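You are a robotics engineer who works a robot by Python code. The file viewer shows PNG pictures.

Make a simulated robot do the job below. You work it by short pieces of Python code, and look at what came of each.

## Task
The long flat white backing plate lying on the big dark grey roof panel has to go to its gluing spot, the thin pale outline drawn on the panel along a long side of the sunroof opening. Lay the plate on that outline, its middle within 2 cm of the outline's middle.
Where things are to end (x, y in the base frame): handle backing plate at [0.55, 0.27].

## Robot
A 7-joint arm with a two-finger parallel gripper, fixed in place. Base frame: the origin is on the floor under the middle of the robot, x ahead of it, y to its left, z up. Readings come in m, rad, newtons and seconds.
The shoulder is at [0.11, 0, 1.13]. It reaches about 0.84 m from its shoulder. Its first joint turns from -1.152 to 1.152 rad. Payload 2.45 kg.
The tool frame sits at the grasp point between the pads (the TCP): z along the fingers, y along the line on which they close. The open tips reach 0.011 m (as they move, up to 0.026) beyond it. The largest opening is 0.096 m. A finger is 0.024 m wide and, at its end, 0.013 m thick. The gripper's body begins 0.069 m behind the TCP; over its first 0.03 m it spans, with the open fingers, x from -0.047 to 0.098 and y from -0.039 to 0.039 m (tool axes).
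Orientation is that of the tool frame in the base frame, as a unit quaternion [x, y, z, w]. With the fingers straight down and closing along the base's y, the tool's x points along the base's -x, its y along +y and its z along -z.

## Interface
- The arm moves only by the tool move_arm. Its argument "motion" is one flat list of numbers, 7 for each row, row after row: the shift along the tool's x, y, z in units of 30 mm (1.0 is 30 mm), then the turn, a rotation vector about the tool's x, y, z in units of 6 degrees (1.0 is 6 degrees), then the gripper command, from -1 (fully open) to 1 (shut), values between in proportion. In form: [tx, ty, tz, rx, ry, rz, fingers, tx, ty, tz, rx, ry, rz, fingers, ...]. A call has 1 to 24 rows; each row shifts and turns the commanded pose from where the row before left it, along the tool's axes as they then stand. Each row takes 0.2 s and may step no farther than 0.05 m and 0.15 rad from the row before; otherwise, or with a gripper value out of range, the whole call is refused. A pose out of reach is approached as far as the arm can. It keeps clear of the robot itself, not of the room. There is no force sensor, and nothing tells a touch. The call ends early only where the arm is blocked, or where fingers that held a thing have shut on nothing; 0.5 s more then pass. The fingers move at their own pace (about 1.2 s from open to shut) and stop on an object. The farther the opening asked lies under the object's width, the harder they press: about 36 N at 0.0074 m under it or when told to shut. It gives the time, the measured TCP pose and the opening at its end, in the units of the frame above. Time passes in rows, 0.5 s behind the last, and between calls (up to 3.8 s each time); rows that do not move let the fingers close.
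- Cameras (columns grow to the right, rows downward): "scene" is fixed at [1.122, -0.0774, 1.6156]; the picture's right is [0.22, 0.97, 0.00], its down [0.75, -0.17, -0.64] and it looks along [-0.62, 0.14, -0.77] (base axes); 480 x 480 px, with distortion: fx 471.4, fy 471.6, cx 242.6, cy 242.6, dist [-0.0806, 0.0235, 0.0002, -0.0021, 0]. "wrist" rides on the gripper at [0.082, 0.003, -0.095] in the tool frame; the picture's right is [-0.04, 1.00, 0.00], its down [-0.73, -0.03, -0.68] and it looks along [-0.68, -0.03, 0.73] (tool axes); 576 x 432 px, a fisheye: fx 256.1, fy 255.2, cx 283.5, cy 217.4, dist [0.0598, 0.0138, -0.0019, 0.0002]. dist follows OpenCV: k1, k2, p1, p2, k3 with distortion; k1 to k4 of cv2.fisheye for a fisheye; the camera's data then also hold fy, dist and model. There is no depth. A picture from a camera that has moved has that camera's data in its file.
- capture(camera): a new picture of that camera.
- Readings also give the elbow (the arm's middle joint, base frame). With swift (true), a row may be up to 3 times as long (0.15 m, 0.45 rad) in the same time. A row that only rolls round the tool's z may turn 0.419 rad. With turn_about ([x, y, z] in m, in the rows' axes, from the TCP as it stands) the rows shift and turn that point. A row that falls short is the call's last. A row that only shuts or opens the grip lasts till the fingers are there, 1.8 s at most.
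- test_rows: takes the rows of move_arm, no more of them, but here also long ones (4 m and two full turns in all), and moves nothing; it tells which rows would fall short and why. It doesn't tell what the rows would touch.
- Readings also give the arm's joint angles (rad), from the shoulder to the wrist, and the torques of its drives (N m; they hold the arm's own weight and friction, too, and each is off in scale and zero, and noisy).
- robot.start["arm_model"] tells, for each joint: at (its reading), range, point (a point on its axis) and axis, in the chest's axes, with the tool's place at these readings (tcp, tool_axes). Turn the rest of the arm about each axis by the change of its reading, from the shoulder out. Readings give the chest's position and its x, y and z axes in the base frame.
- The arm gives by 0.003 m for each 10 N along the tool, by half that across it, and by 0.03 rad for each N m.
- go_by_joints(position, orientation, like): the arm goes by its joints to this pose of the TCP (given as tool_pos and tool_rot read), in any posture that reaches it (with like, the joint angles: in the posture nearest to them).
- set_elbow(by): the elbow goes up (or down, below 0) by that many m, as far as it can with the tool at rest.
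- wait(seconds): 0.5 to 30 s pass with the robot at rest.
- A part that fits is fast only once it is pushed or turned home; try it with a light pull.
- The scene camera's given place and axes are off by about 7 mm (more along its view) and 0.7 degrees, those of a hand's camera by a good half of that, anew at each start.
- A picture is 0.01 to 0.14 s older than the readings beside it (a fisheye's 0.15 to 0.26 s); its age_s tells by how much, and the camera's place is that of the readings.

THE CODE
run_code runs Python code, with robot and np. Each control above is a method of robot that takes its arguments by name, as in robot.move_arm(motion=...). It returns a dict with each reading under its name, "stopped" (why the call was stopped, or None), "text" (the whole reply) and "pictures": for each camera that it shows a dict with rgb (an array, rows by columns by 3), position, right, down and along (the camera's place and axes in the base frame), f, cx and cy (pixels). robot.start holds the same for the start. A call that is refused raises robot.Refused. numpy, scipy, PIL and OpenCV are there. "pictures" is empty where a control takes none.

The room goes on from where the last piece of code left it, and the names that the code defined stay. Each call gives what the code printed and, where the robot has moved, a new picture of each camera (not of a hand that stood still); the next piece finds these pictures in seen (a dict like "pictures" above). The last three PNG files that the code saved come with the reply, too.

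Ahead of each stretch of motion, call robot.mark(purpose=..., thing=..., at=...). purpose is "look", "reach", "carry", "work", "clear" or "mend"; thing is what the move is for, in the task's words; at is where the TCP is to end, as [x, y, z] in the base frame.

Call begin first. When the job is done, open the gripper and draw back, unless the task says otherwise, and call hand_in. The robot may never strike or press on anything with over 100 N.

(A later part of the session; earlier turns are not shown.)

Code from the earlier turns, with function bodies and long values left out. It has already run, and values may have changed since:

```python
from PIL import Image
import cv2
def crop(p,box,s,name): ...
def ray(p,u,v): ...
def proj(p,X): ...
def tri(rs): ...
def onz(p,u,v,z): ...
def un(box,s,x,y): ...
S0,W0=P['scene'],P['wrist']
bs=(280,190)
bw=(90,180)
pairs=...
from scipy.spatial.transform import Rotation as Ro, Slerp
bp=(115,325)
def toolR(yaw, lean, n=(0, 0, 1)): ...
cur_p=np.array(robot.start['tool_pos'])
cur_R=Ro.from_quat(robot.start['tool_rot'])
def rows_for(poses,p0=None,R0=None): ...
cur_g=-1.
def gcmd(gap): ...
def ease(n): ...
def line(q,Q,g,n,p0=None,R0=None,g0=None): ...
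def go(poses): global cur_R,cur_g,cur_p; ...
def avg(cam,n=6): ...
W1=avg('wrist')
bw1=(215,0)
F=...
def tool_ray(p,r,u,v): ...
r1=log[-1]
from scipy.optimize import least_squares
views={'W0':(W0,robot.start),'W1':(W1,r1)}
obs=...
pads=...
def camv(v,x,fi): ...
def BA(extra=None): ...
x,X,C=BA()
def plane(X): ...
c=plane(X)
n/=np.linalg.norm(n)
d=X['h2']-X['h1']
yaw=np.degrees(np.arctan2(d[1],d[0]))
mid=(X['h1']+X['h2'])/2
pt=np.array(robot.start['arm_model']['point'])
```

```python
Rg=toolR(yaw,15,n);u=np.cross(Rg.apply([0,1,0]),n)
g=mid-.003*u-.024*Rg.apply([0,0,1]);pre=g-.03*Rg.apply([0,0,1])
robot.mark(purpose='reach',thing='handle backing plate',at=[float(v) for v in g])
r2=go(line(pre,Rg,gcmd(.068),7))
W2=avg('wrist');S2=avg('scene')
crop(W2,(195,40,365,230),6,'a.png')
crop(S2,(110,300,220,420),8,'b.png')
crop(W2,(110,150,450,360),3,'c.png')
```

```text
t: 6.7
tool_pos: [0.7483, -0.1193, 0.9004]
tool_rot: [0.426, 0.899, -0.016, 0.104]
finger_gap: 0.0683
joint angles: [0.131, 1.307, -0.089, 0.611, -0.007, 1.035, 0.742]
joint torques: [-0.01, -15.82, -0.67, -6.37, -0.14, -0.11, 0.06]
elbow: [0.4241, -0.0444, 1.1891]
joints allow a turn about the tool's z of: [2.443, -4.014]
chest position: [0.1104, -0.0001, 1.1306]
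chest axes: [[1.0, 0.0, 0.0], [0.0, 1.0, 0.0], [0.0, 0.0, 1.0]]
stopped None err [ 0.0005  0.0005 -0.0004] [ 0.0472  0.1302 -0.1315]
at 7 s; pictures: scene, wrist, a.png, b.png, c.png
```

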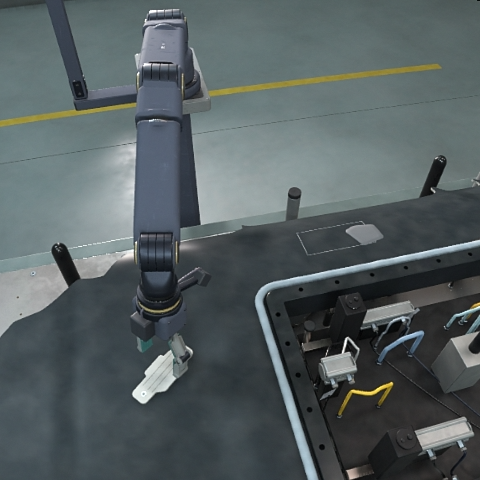

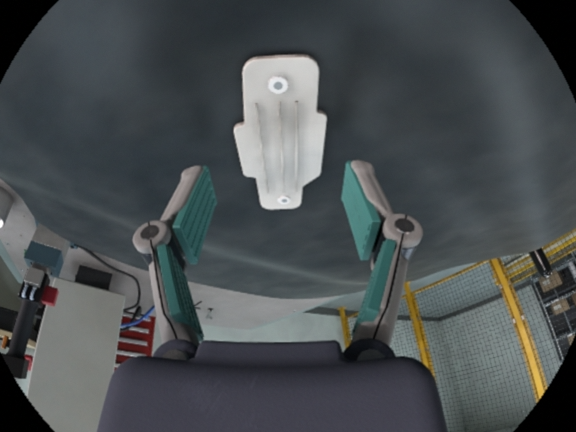

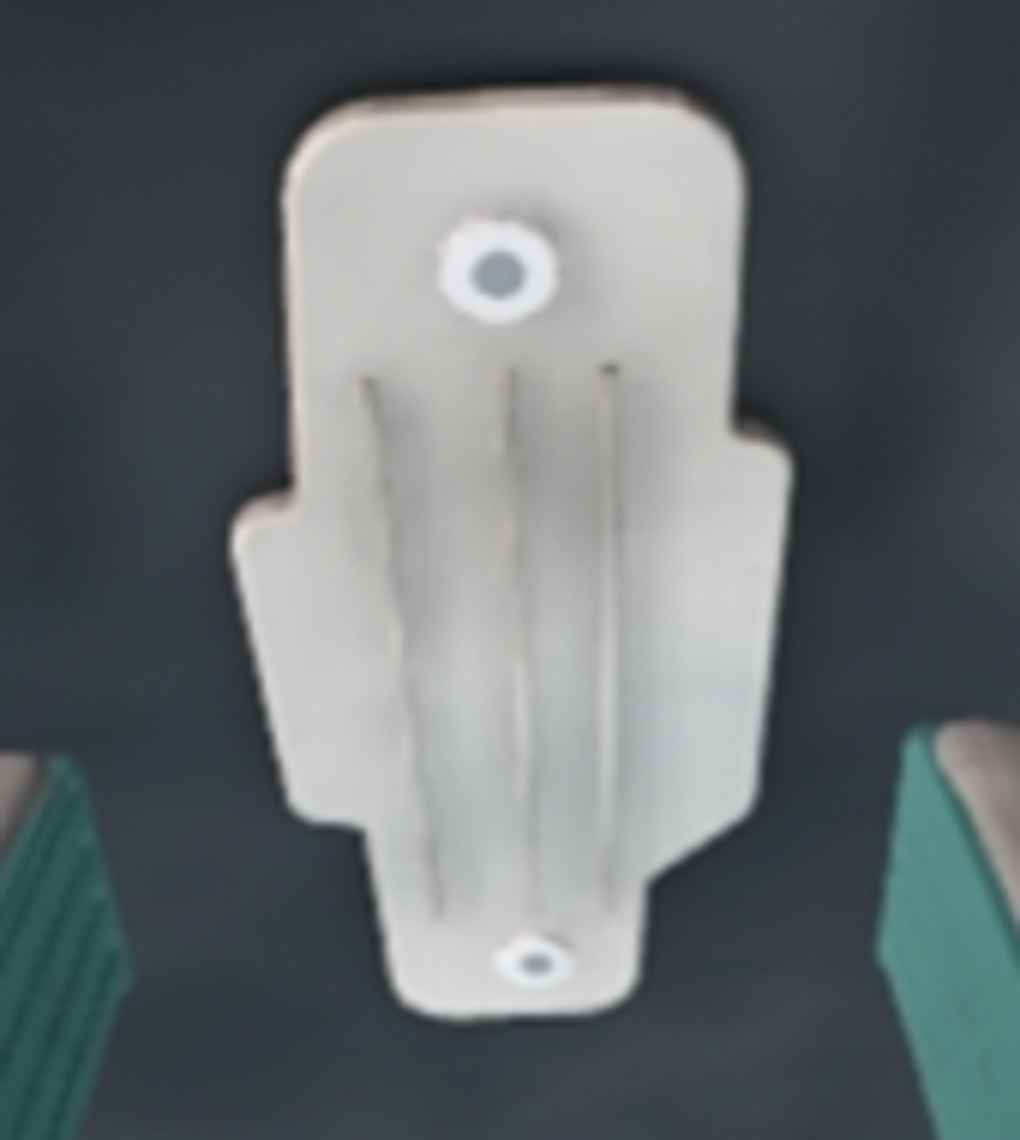

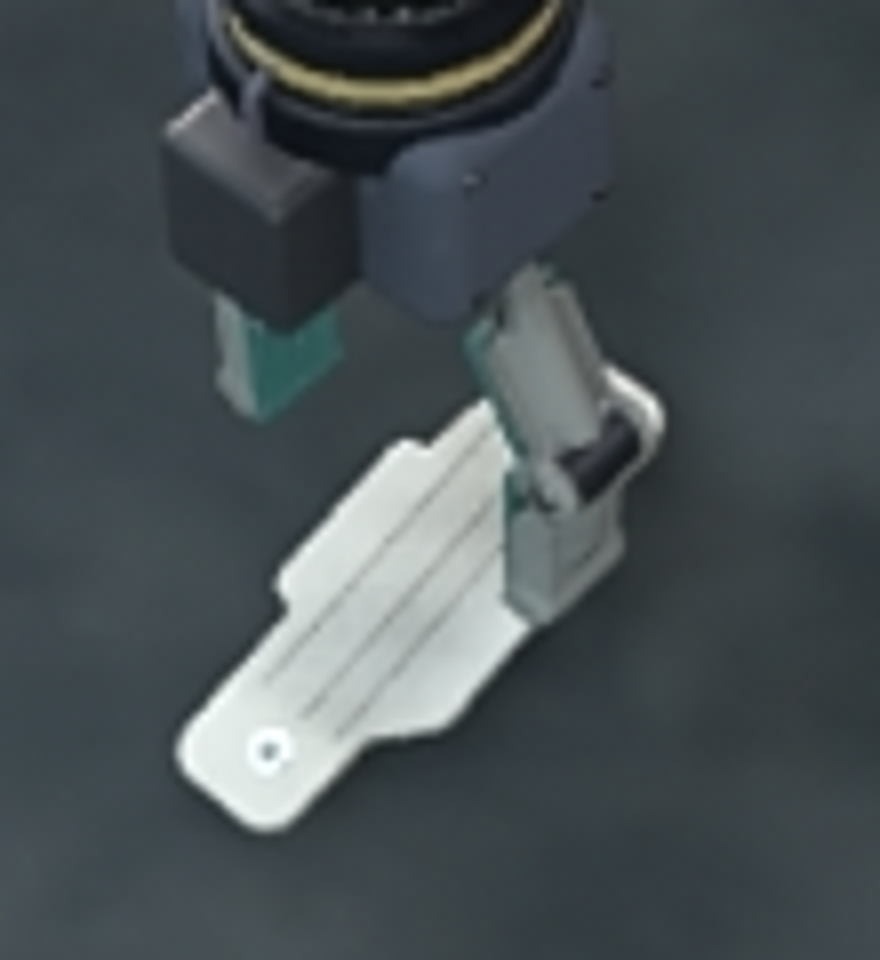

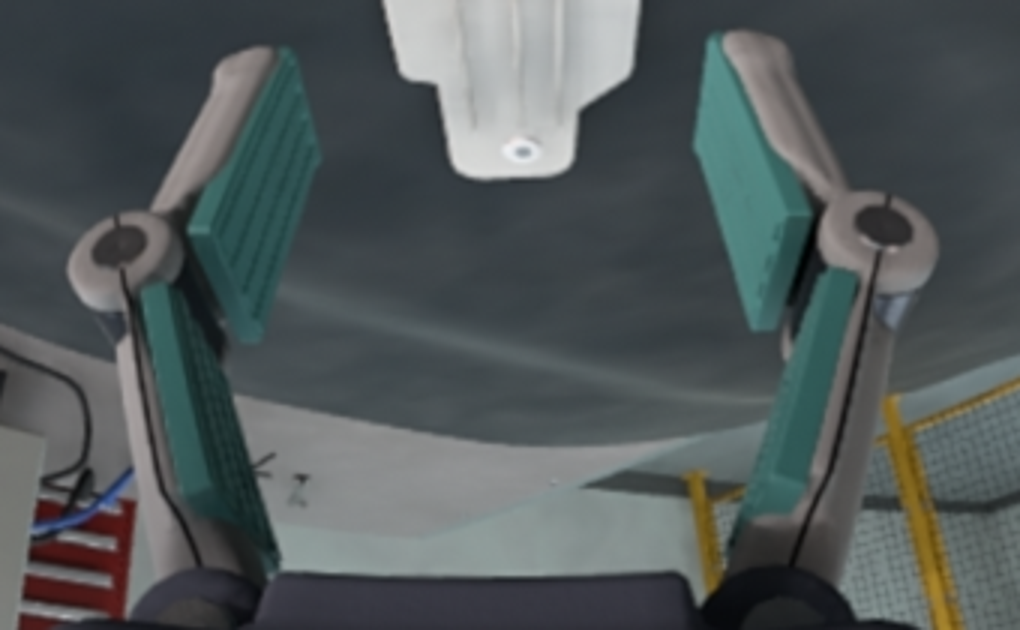

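```python
views['W2']=(W2,r2);bw2=(195,40)
F2={'h1':(498,274),'h2':(536,964),'nL1':(295,490),'nL2':(366,829),'nR1':(735,422),'nR2':(647,882),'rL1':(366,382),'rM1':(510,372),'rR1':(609,370),'rL2':(440,920),'rR2':(612,914),'wR2':(754,812)}
for k,b in F2.items():obs.append(('W2',k,*un(bw2,6,*b),.25 if k[0]=='h' else .7))
for (a,b),sx,sy,tip in [((292,50),1,-1,1),((322,157),-1,-1,1),((206,235),1,-1,0),((260,340),-1,-1,0),((708,38),1,1,1),((693,146),-1,1,1),((790,218),1,1,0),((753,329),-1,1,0)]:
    pads.append(('W','W2',sx,sy,tip,*un((110,150),3,a,b)))
pads+=[('S','W2',-1,-1,1,*un((110,300),8,264,424)),('S','W2',1,-1,1,*un((110,300),8,345,354)),('S','W2',-1,1,1,*un((110,300),8,503,598))]
x,X,C=BA()
c=plane(X);print(c)
```

```text
chi2 70.42563098090241 dof 111
wrist [-0.0066  0.0027  0.0065] [-0.2087 -0.2369 -0.2529] scene [ 0.004   0.001  -0.0027] [ 0.2165 -0.0438 -0.5908] pad [0.0114 0.0424 0.0019] [np.float64(0.0099), np.float64(0.0174), np.float64(0.0193)]
c1 [0.5142 0.1919 0.8556] [0.0014 0.0011 0.0016]
c2 [0.5846 0.1919 0.8664] [0.0022 0.0017 0.0024]
c3 [0.5139 0.3412 0.8559] [0.0014 0.0011 0.0016]
h1 [ 0.7284 -0.0903  0.8536] [0.0005 0.0005 0.0012]
h2 [ 0.7898 -0.164   0.8476] [0.0006 0.0007 0.0011]
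nL1 [ 0.7282 -0.1213  0.8468] [0.0006 0.0008 0.0016]
nL2 [ 0.759  -0.1563  0.8463] [0.0007 0.0009 0.0014]
nR1 [ 0.7556 -0.0909  0.85  ] [0.0007 0.0006 0.0015]
nR2 [ 0.7913 -0.1436  0.8479] [0.0008 0.0008 0.0014]
p1 [0.5375 0.2931 0.8615] [0.0014 0.0011 0.0016]
p2 [0.5727 0.3647 0.8647] [0.0023 0.0018 0.0023]
p3 [0.5316 0.3586 0.8595] [0.0022 0.0017 0.0023]
p4 [0.5832 0.3102 0.8667] [0.0023 0.0017 0.0023]
post [0.3769 0.2331 0.8408] [0.0018 0.0015 0.0025]
rL1 [ 0.7261 -0.106   0.8506] [0.0006 0.0007 0.0017]
rL2 [ 0.7744 -0.1632  0.848 ] [0.0008 0.0009 0.0014]
rM1 [ 0.7355 -0.0981  0.851 ] [0.0006 0.0007 0.0016]
rM2 [ 0.7839 -0.1559  0.8476] [0.0008 0.0009 0.0016]
rR1 [ 0.7419 -0.0923  0.8522] [0.0007 0.0006 0.0016]
rR2 [ 0.7905 -0.1498  0.8489] [0.0008 0.0008 0.0014]
wR2 [ 0.7932 -0.127   0.8487] [0.0008 0.0008 0.0014]
[0.0174 0.083  0.8478 0.0027 0.0019]
at 7 s; pictures: none, as the robot has not moved
```

```python
n=np.array([-.015,-.083,1]);n/=np.linalg.norm(n)
top0=np.array([.759,-.128,.8482])
def onpl(p,uv,P0,n):
    o,d=ray(p,*uv);return o+d*((P0-o)@n)/(d@n)
d=X['h2']-X['h1'];yaw=np.degrees(np.arctan2(d[1],d[0]))
Rg=toolR(yaw,15,n);yv=Rg.apply([0,1,0]);u=np.cross(yv,n)
mid=(X['h1']+X['h2'])/2;mid-=n*((mid-top0)@n);print(mid,yaw)
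for k,a in {'wL1':(235,545),'wL2':(287,800),'wR1':(792,475),'wR2':(757,795),'near':(515,108),'far':(520,1017),'tl':(287,200),'tr':(743,190)}.items():
    q=onpl(C['W2'],un(bw2,6,*a),top0,n)-mid;print(k,round(q@u,4),round(q@yv,4))
for a,b in [((515,108),(515,84)),((265,522),(265,494)),((762,446),(762,424))]:
    T=onpl(C['W2'],un(bw2,6,*a),top0,n);B=onpl(C['W2'],un(bw2,6,*b),T,u);print('thick',(T-B)@n)
crop(W2,(228,45,335,135),10,'a.png')
```

```text
[ 0.7591 -0.127   0.8483] -50.163584132324196
wL1 -0.0193 -0.0266
wL2 0.0175 -0.0273
wR1 -0.0253 0.0259
wR2 0.019 0.026
near -0.0613 0.002
far 0.0628 -0.0026
tl -0.0545 -0.0165
tr -0.0539 0.0197
thick 0.004984145123356957
thick 0.004512658462637937
thick 0.0035794210219195345
at 7 s; pictures: a.png
```

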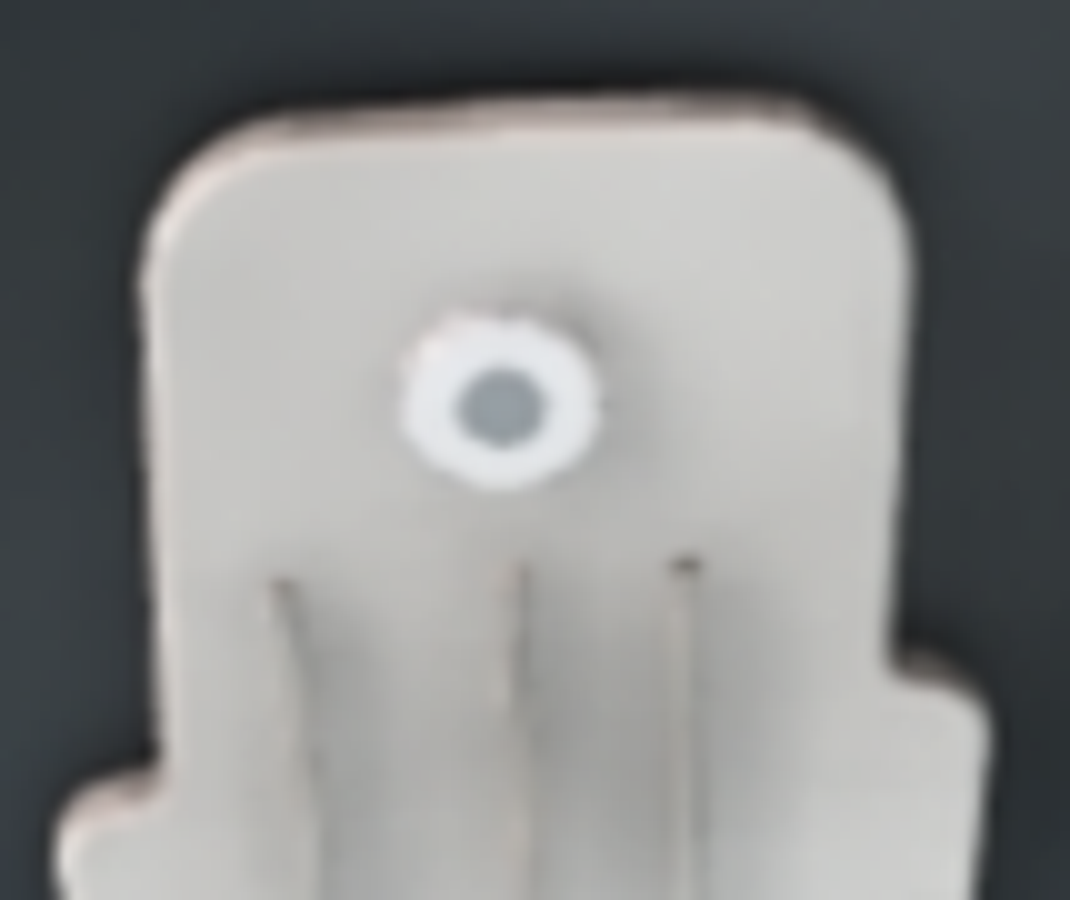

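```python
corner=mid-.013*u-.0004*yv-.0047*n
g=corner-Rg.apply([.0117,0,.023]);print(g,np.linalg.norm(g-.2166*Rg.apply([0,0,1])-[.1104,0,1.1306]))
ps=line(g,Rg,cur_g,5)+[(g,Rg,gcmd(.044))]
t=robot.test_rows(motion=rows_for(ps))['text'];print(t)
if 'every row' in t:
    robot.mark(purpose='reach',thing='handle backing plate',at=[float(v) for v in g])
    r3=go(ps)
    W3=avg('wrist');S3=avg('scene')
    crop(W3,(175,70,385,250),5,'a.png')
    crop(S3,(110,300,220,420),8,'b.png')
```

```text
[ 0.7536 -0.1231  0.8691] 0.6140531440665419
every row is in reach
t: 9.6
tool_pos: [0.7535, -0.1241, 0.8737]
tool_rot: [0.426, 0.898, -0.018, 0.106]
finger_gap: 0.0532
joint angles: [0.138, 1.407, -0.091, 0.499, -0.009, 1.044, 0.745]
joint torques: [-0.82, -12.85, 0.43, -4.85, 0.5, -0.19, 0.05]
elbow: [0.4291, -0.0474, 1.157]
joints allow a turn about the tool's z of: [2.269, -3.84]
chest position: [0.1103, -0.0001, 1.1306]
chest axes: [[1.0, 0.0, 0.0001], [0.0, 1.0, 0.0], [-0.0001, 0.0, 1.0]]
stopped None err [-0.0001 -0.001   0.0046] [ 0.3664 -0.0057 -0.0284]
at 10 s; pictures: scene, wrist, a.png, b.png
```

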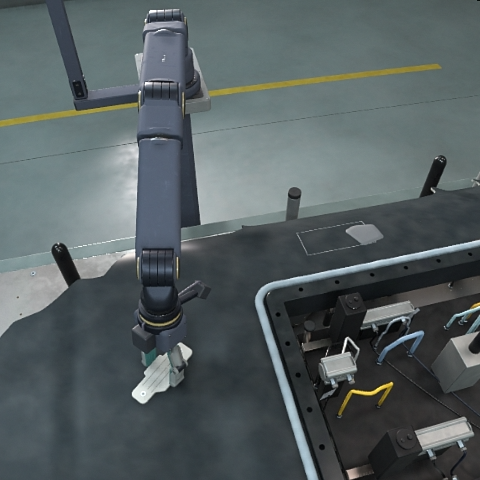

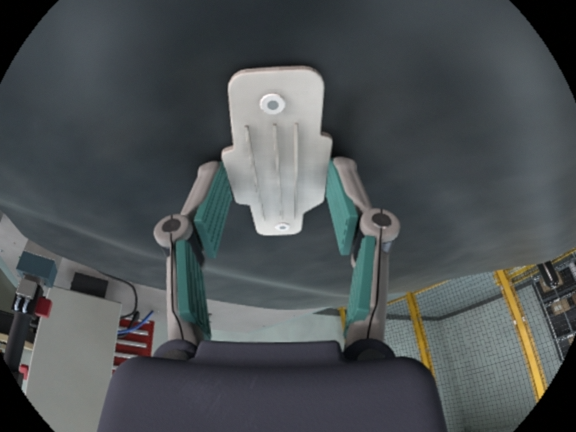

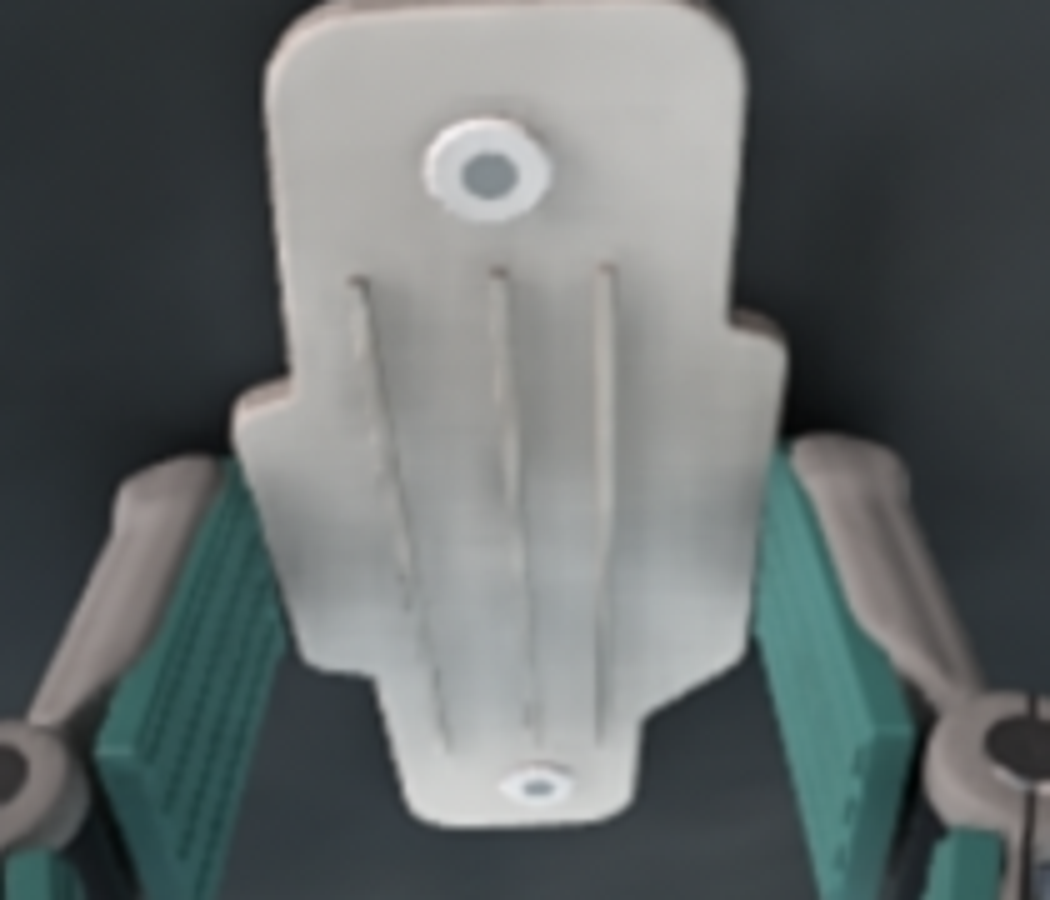

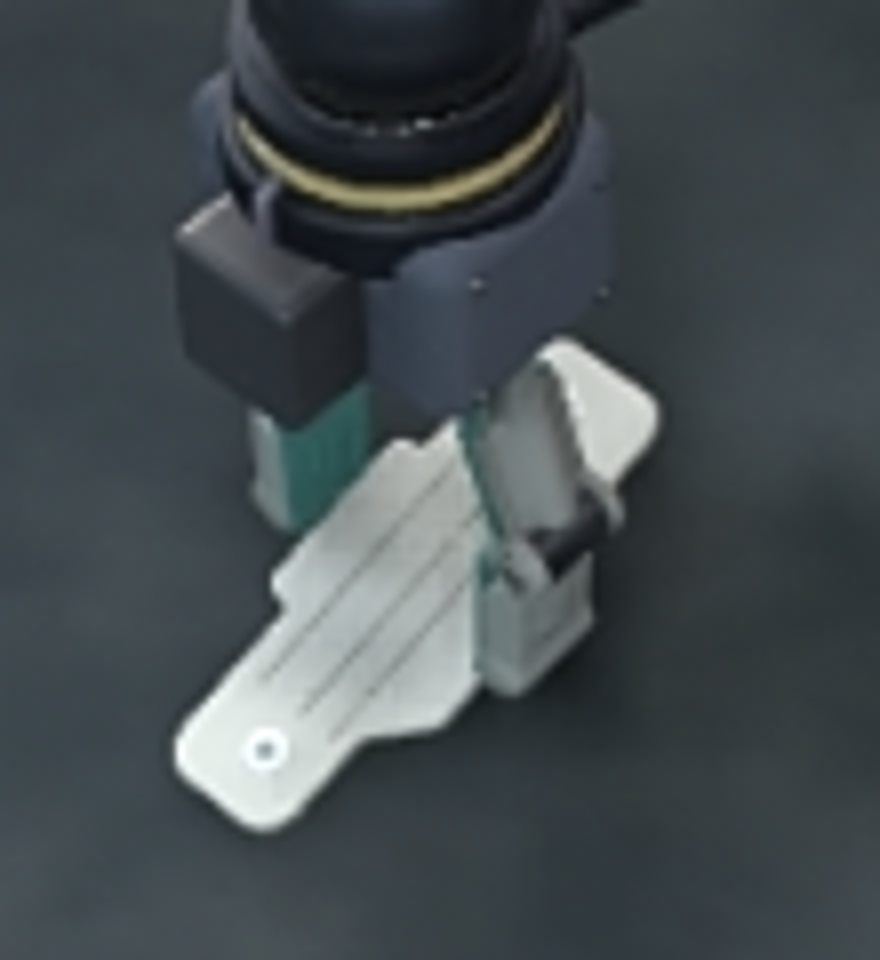

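```python
lift=g+np.array([-.012,.008,.05])
robot.mark(purpose='carry',thing='handle backing plate',at=[.545,.273,.89])
r4=go(line(lift,Rg,cur_g,4))
W4=avg('wrist');S4=avg('scene')
crop(W4,(175,60,385,250),5,'a.png')
```

```text
t: 10.9
tool_pos: [0.7414, -0.1151, 0.919]
tool_rot: [0.426, 0.899, -0.015, 0.105]
finger_gap: 0.0532
joint angles: [0.119, 1.223, -0.091, 0.724, -0.005, 1.0, 0.745]
joint torques: [0.21, -15.75, -0.61, -6.47, -0.1, -0.1, 0.04]
elbow: [0.4212, -0.0415, 1.2159]
joints allow a turn about the tool's z of: [2.443, -4.014]
chest position: [0.1104, -0.0001, 1.1306]
chest axes: [[1.0, 0.0, 0.0], [0.0, 1.0, 0.0], [0.0, 0.0, 1.0]]
stopped None err [-0.0002 -0.     -0.0001] [ 0.1046  0.2558 -0.042 ]
at 11 s; pictures: scene, wrist, a.png
```

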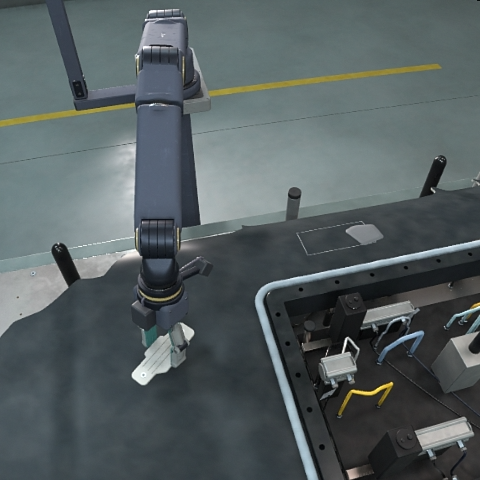

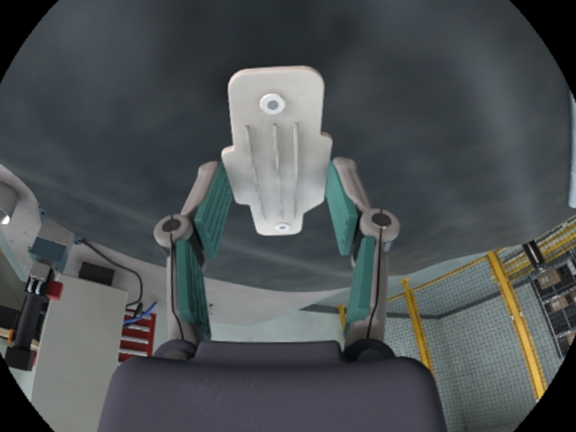

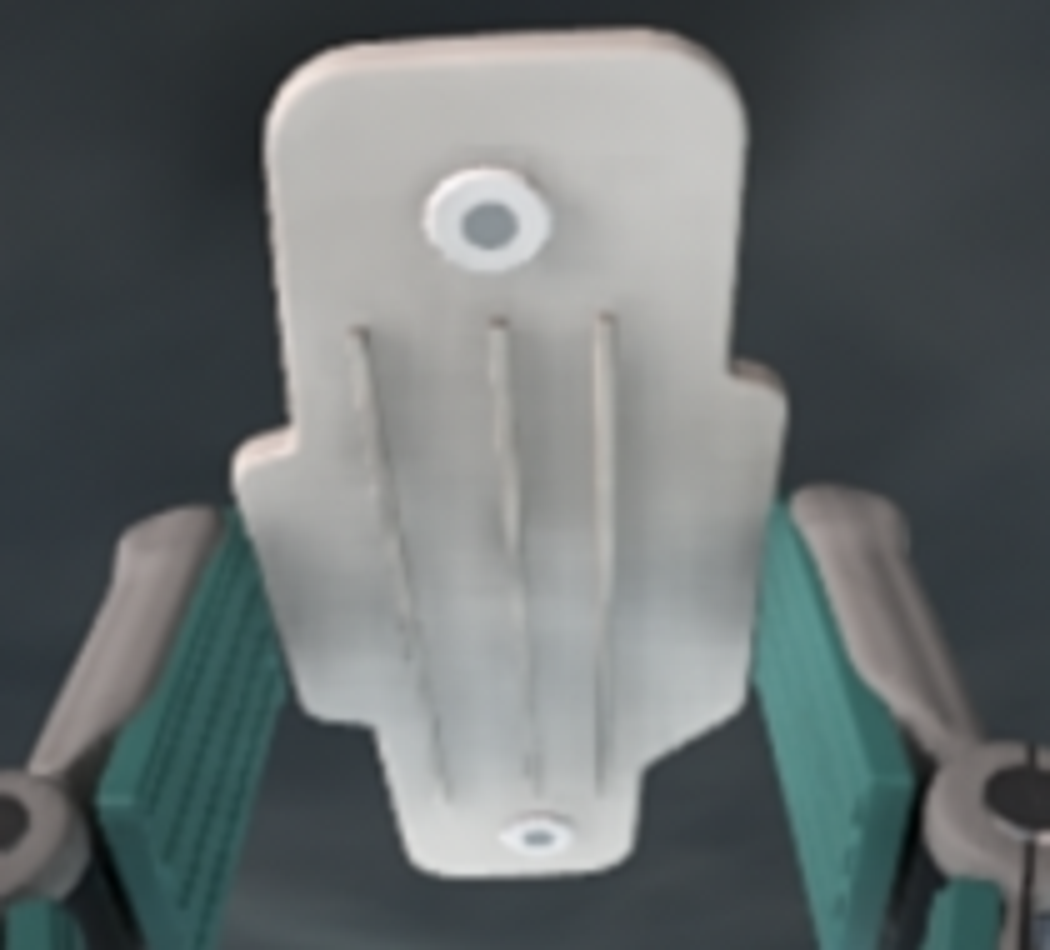

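```python
R3=Ro.from_quat(r3['tool_rot']);p3=np.array(r3['tool_pos'])
pb_t=R3.inv().apply(mid+.0007*u-.0043*n-p3);print(pb_t);pb_t[1]=0
n2=np.cross(X['c2']-X['c1'],X['c3']-X['c1']);n2/=np.linalg.norm(n2);oc=(X['c2']+X['c3'])/2;print(n2,oc)
Rp=toolR(-89,15,n2);place=oc-Rp.apply(pb_t);pre=place+.03*n2;print(place)
B=[cur_p,np.array([.62,-.05,.99]),np.array([.53,.2,.99]),pre]
ts=np.linspace(0,1,400);cv=np.array([(1-t)**3*B[0]+3*t*(1-t)**2*B[1]+3*t*t*(1-t)*B[2]+t**3*B[3] for t in ts])
L=np.r_[0,np.cumsum(np.linalg.norm(np.diff(cv,axis=0),axis=1))];print(L[-1])
sl=Slerp([0,1],Ro.concatenate([cur_R,Rp]))
ps=[(np.array([np.interp(s*L[-1],L,cv[:,i]) for i in range(3)]),sl(min(s,1.)),cur_g) for s in ease(18)]
print('rim corner',onz(C['S'],260,291,.88));print(np.array([p[0] for p in ps]))
t=robot.test_rows(motion=rows_for(ps+[(place,Rp,cur_g)]))['text'];print(t)
if 'every row' in t:
    robot.mark(purpose='carry',thing='handle backing plate',at=[float(v) for v in place])
    r5=go(ps)
    W5=avg('wrist');S5=avg('scene')
    crop(W5,(175,10,385,250),5,'a.png')
    crop(S5,(280,170,410,290),8,'b.png')
```

```text
[0.     0.0011 0.0305]
[-0.1514 -0.0019  0.9885] [0.5492 0.2666 0.8611]
[0.5446 0.2744 0.8902]
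0.47217069649523036
rim corner [0.6556 0.073  0.88  ]
[[ 0.7383 -0.1132  0.9211]
 [ 0.7291 -0.1076  0.9263]
 [ 0.7151 -0.0977  0.9338]
 [ 0.6976 -0.0827  0.9424]
 [ 0.678  -0.0625  0.9511]
 [ 0.6575 -0.0374  0.959 ]
 [ 0.6371 -0.0081  0.9653]
 [ 0.6176  0.0245  0.9698]
 [ 0.5995  0.0591  0.9721]
 [ 0.5833  0.0948  0.9721]
 [ 0.5693  0.1303  0.9697]
 [ 0.5578  0.1643  0.965 ]
 [ 0.5491  0.1958  0.9582]
 [ 0.5432  0.2233  0.9494]
 [ 0.5401  0.2456  0.9396]
 [ 0.5393  0.2617  0.93  ]
 [ 0.5397  0.2712  0.9227]
 [ 0.5401  0.2743  0.9199]]
every row is in reach
t: 12.4
tool_pos: [0.6669, -0.0507, 0.9549]
tool_rot: [0.493, 0.861, -0.018, 0.122]
finger_gap: 0.0423
joint angles: [-0.075, 0.862, -0.185, 1.356, -0.007, 0.733, 1.014]
joint torques: [0.8, -13.2, -0.93, -5.72, -0.08, -0.15, -0.03]
elbow: [0.3726, 0.0175, 1.3191]
joints allow a turn about the tool's z of: [2.618, -4.538]
chest position: [0.1104, -0.0001, 1.1306]
chest axes: [[1.0, -0.0001, 0.0], [0.0001, 1.0, 0.0], [0.0, 0.0, 1.0]]
stopped in row 6: the held thing left the tool; the commanded pose is now the measured one
stopped stopped in row 6: the held thing left the tool; the commanded pose is now the measured one err [ 0.1268 -0.325   0.035 ] [ -3.8791   5.3841 -29.7443]
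at 12 s; pictures: scene, wrist, a.png, b.png
```

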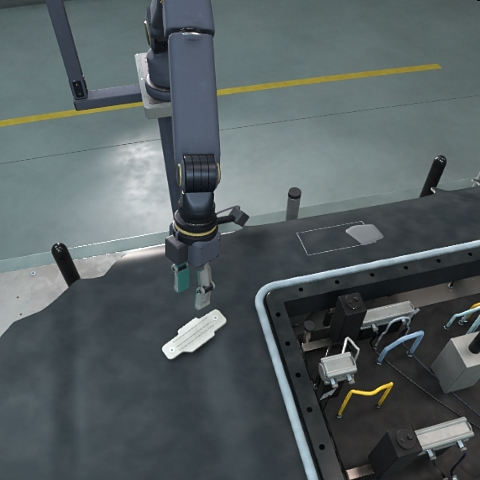

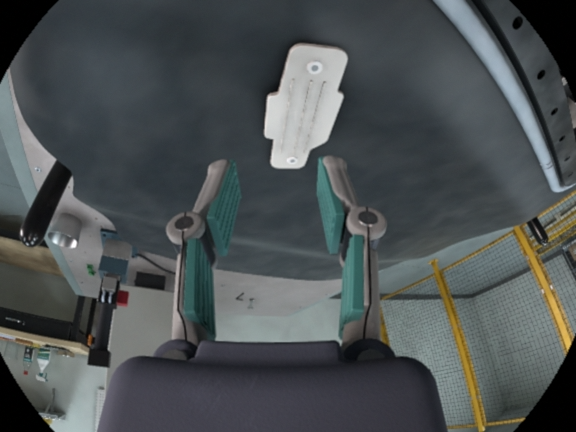

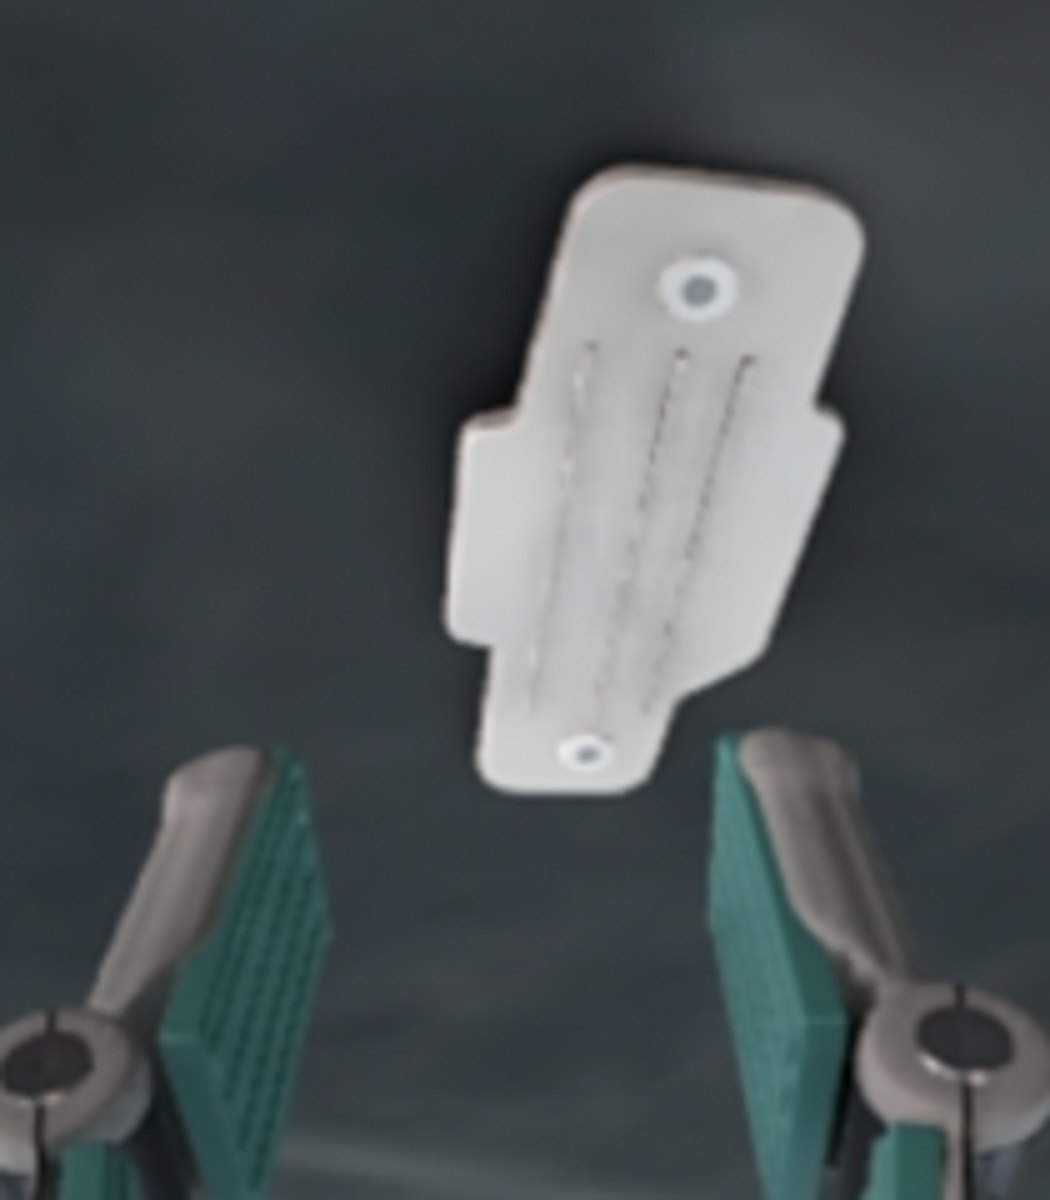

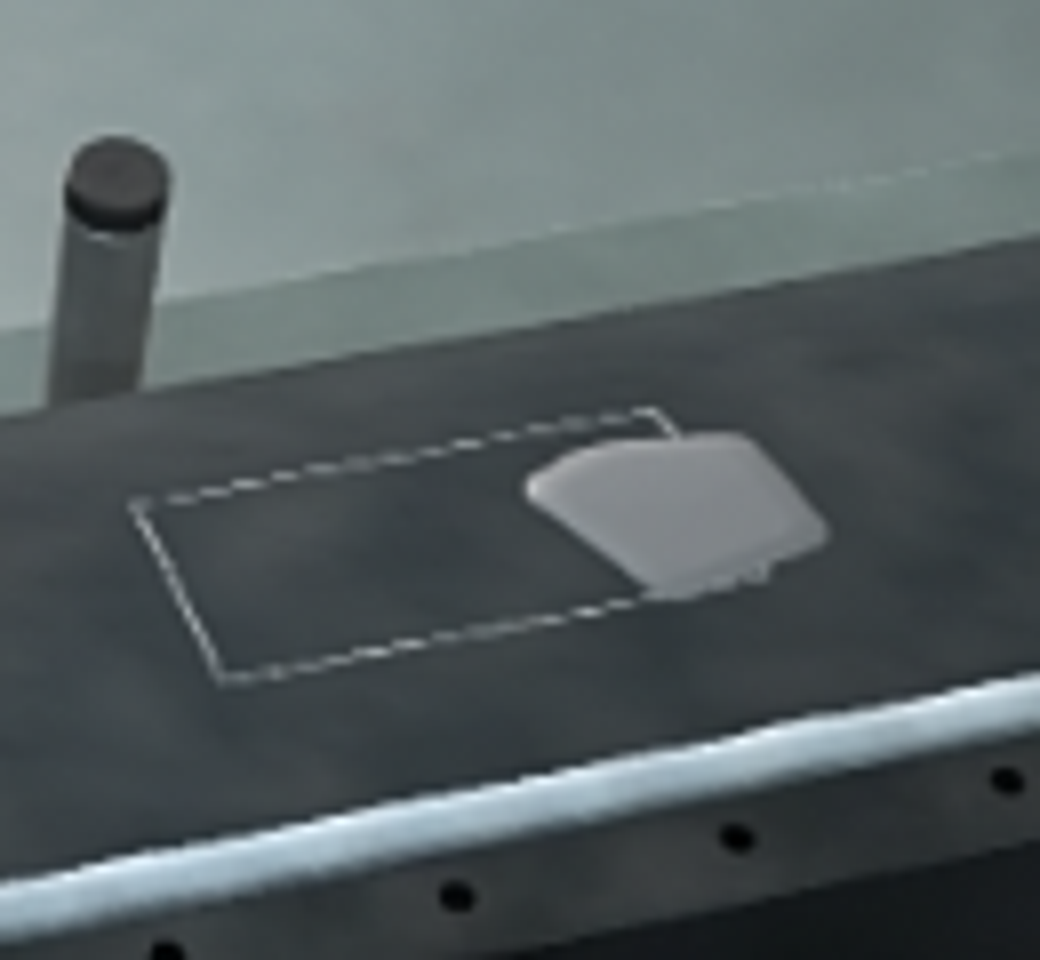

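```python
cur_p=np.array(r5['tool_pos']);cur_R=Ro.from_quat(r5['tool_rot'])
am=robot.start['arm_model']
def fk(q):
    pts=np.array(am['point'],float);ax=np.array(am['axis'],float);tcp=np.array(am['tcp']);Rt=Ro.from_matrix(np.array(am['tool_axes']).T)
    for i in range(7):
        R=Ro.from_rotvec(ax[i]/np.linalg.norm(ax[i])*(q[i]-am['at'][i]));o=pts[i].copy()
        if i<6: pts[i+1:]=R.apply(pts[i+1:]-o)+o;ax[i+1:]=R.apply(ax[i+1:])
        tcp=R.apply(tcp-o)+o;Rt=R*Rt
    return pts,ax,tcp,Rt
pts,ax,tcp,Rt=fk(r3['joint angles']);cp=tcp+Rt.apply([.0117,0,.024])
J=np.array([np.r_[np.cross(a,cp-p),a] for p,a in zip(pts,ax)])
dt=np.array(r3['joint torques'])-(np.array(r2['joint torques'])+r4['joint torques'])/2
w=np.linalg.lstsq(J,-dt,rcond=None)[0];print('F tool',Rt.inv().apply(w[:3]),'M tool',Rt.inv().apply(w[3:]))
W5=avg('wrist',16);S5=avg('scene',16)
crop(W5,(245,30,365,180),8,'a.png')
crop(S5,(150,255,240,370),10,'b.png')
def enh(p,s1,s2,k):
    gr=p['rgb'].astype(np.float32).mean(2);m=(gr<110).astype(np.float32)
    a=cv2.GaussianBlur(gr*m,(0,0),s1)/(cv2.GaussianBlur(m,(0,0),s1)+1e-6);b=cv2.GaussianBlur(gr*m,(0,0),s2)/(cv2.GaussianBlur(m,(0,0),s2)+1e-6)
    return np.clip(128+k*(a-b),0,255).astype(np.uint8)
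Image.fromarray(enh(S5,1,30,10)[200:,:330]).resize((990,840),Image.BICUBIC).save('c.png')
```

```text
F tool [-5.5891  2.8011 -3.2902] M tool [ 1.3062  0.839  -0.0198]
at 12 s; pictures: a.png, b.png, c.png
```

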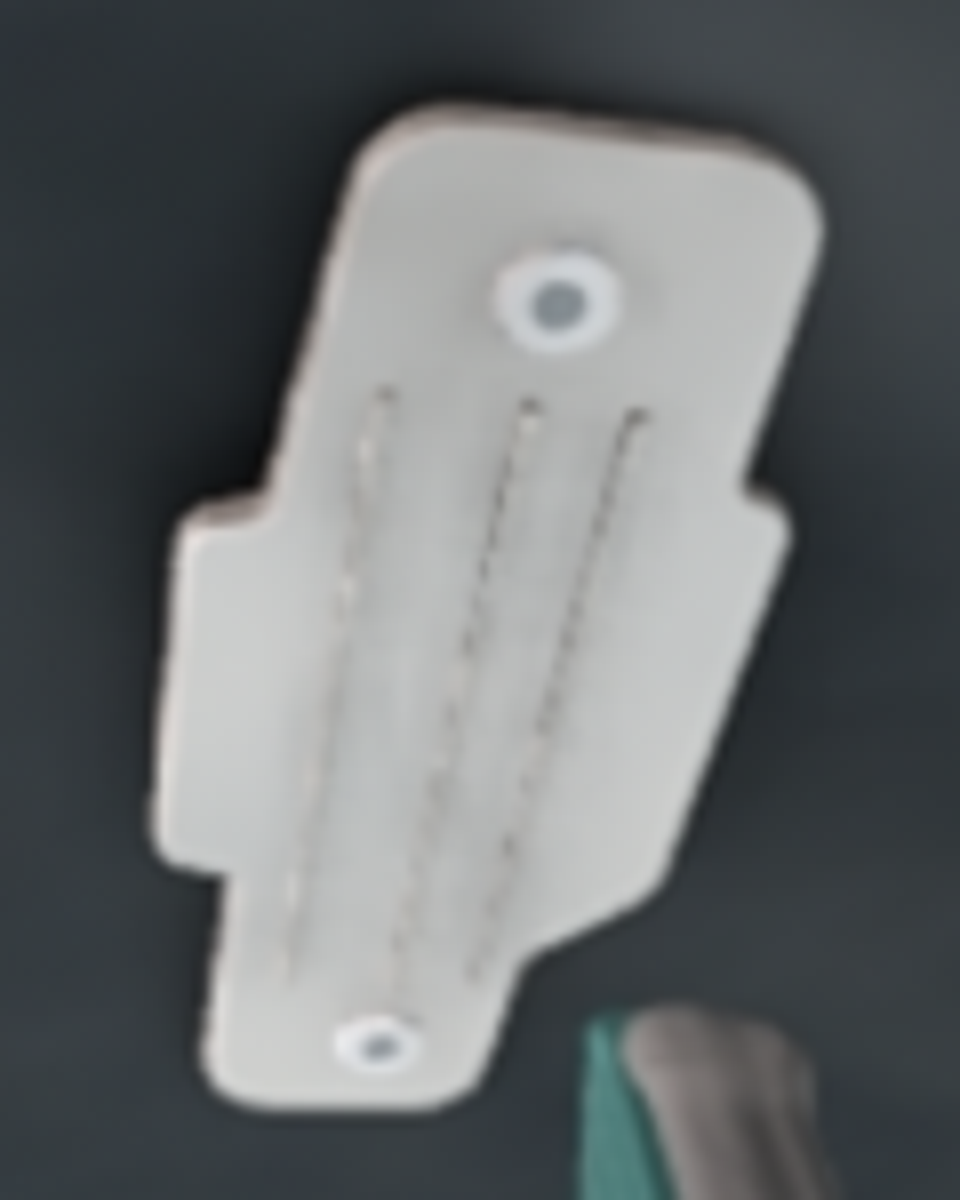

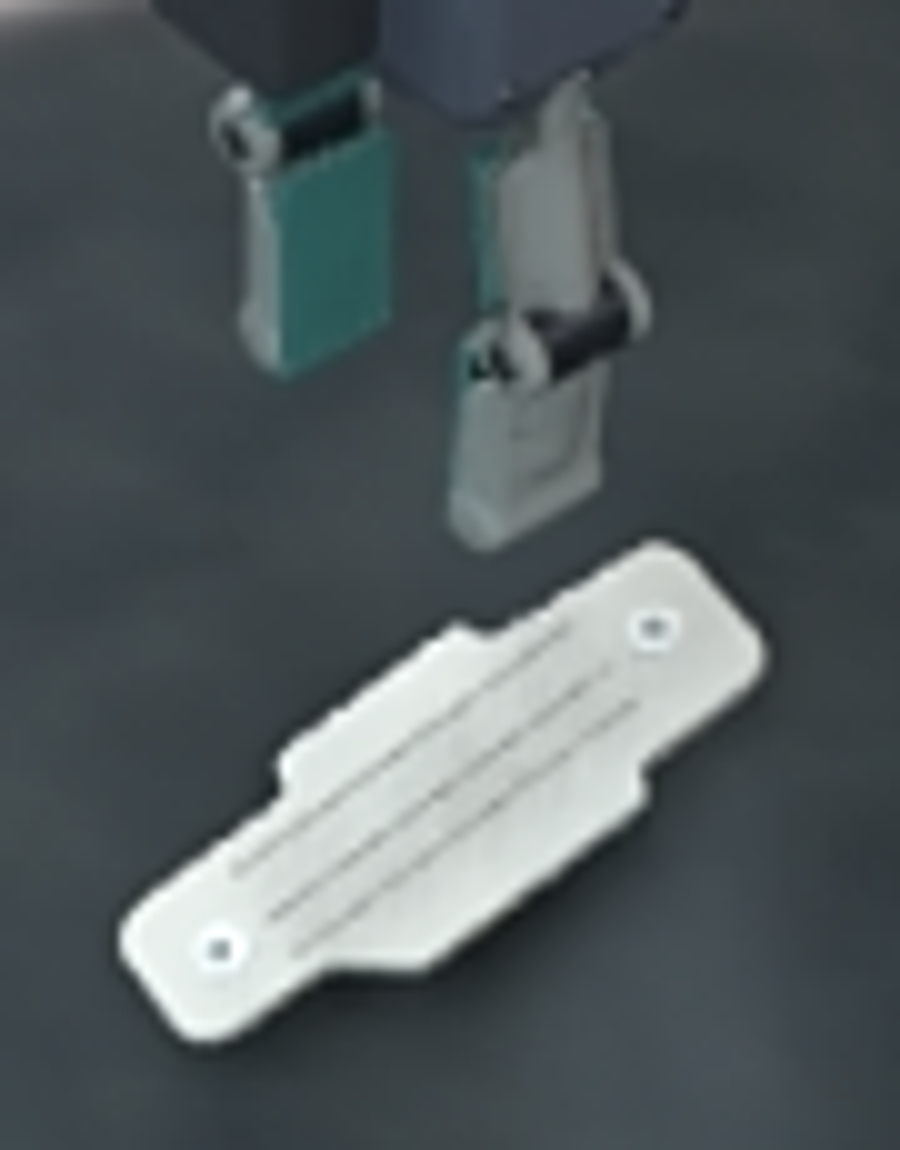

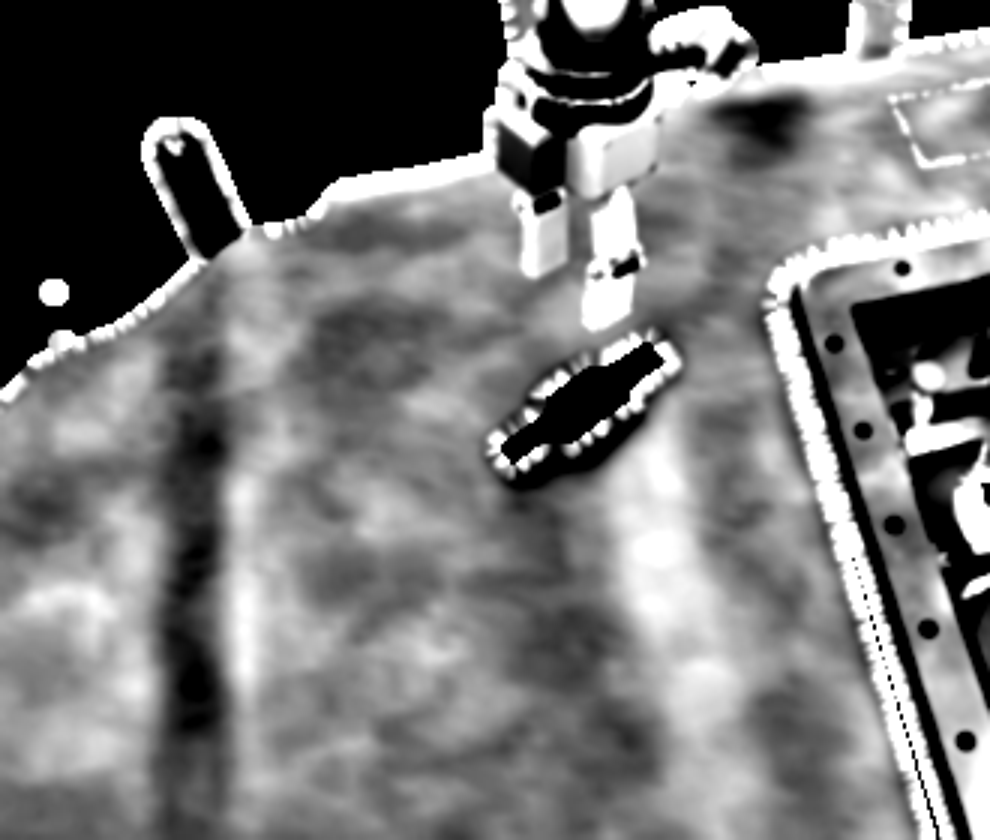

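```python
crop(S4,(120,310,205,395),11,'a.png')
crop(W4,(150,140,280,270),8,'b.png')
crop(W4,(290,135,420,265),8,'c.png')
```

```text
at 12 s; pictures: a.png, b.png, c.png
```

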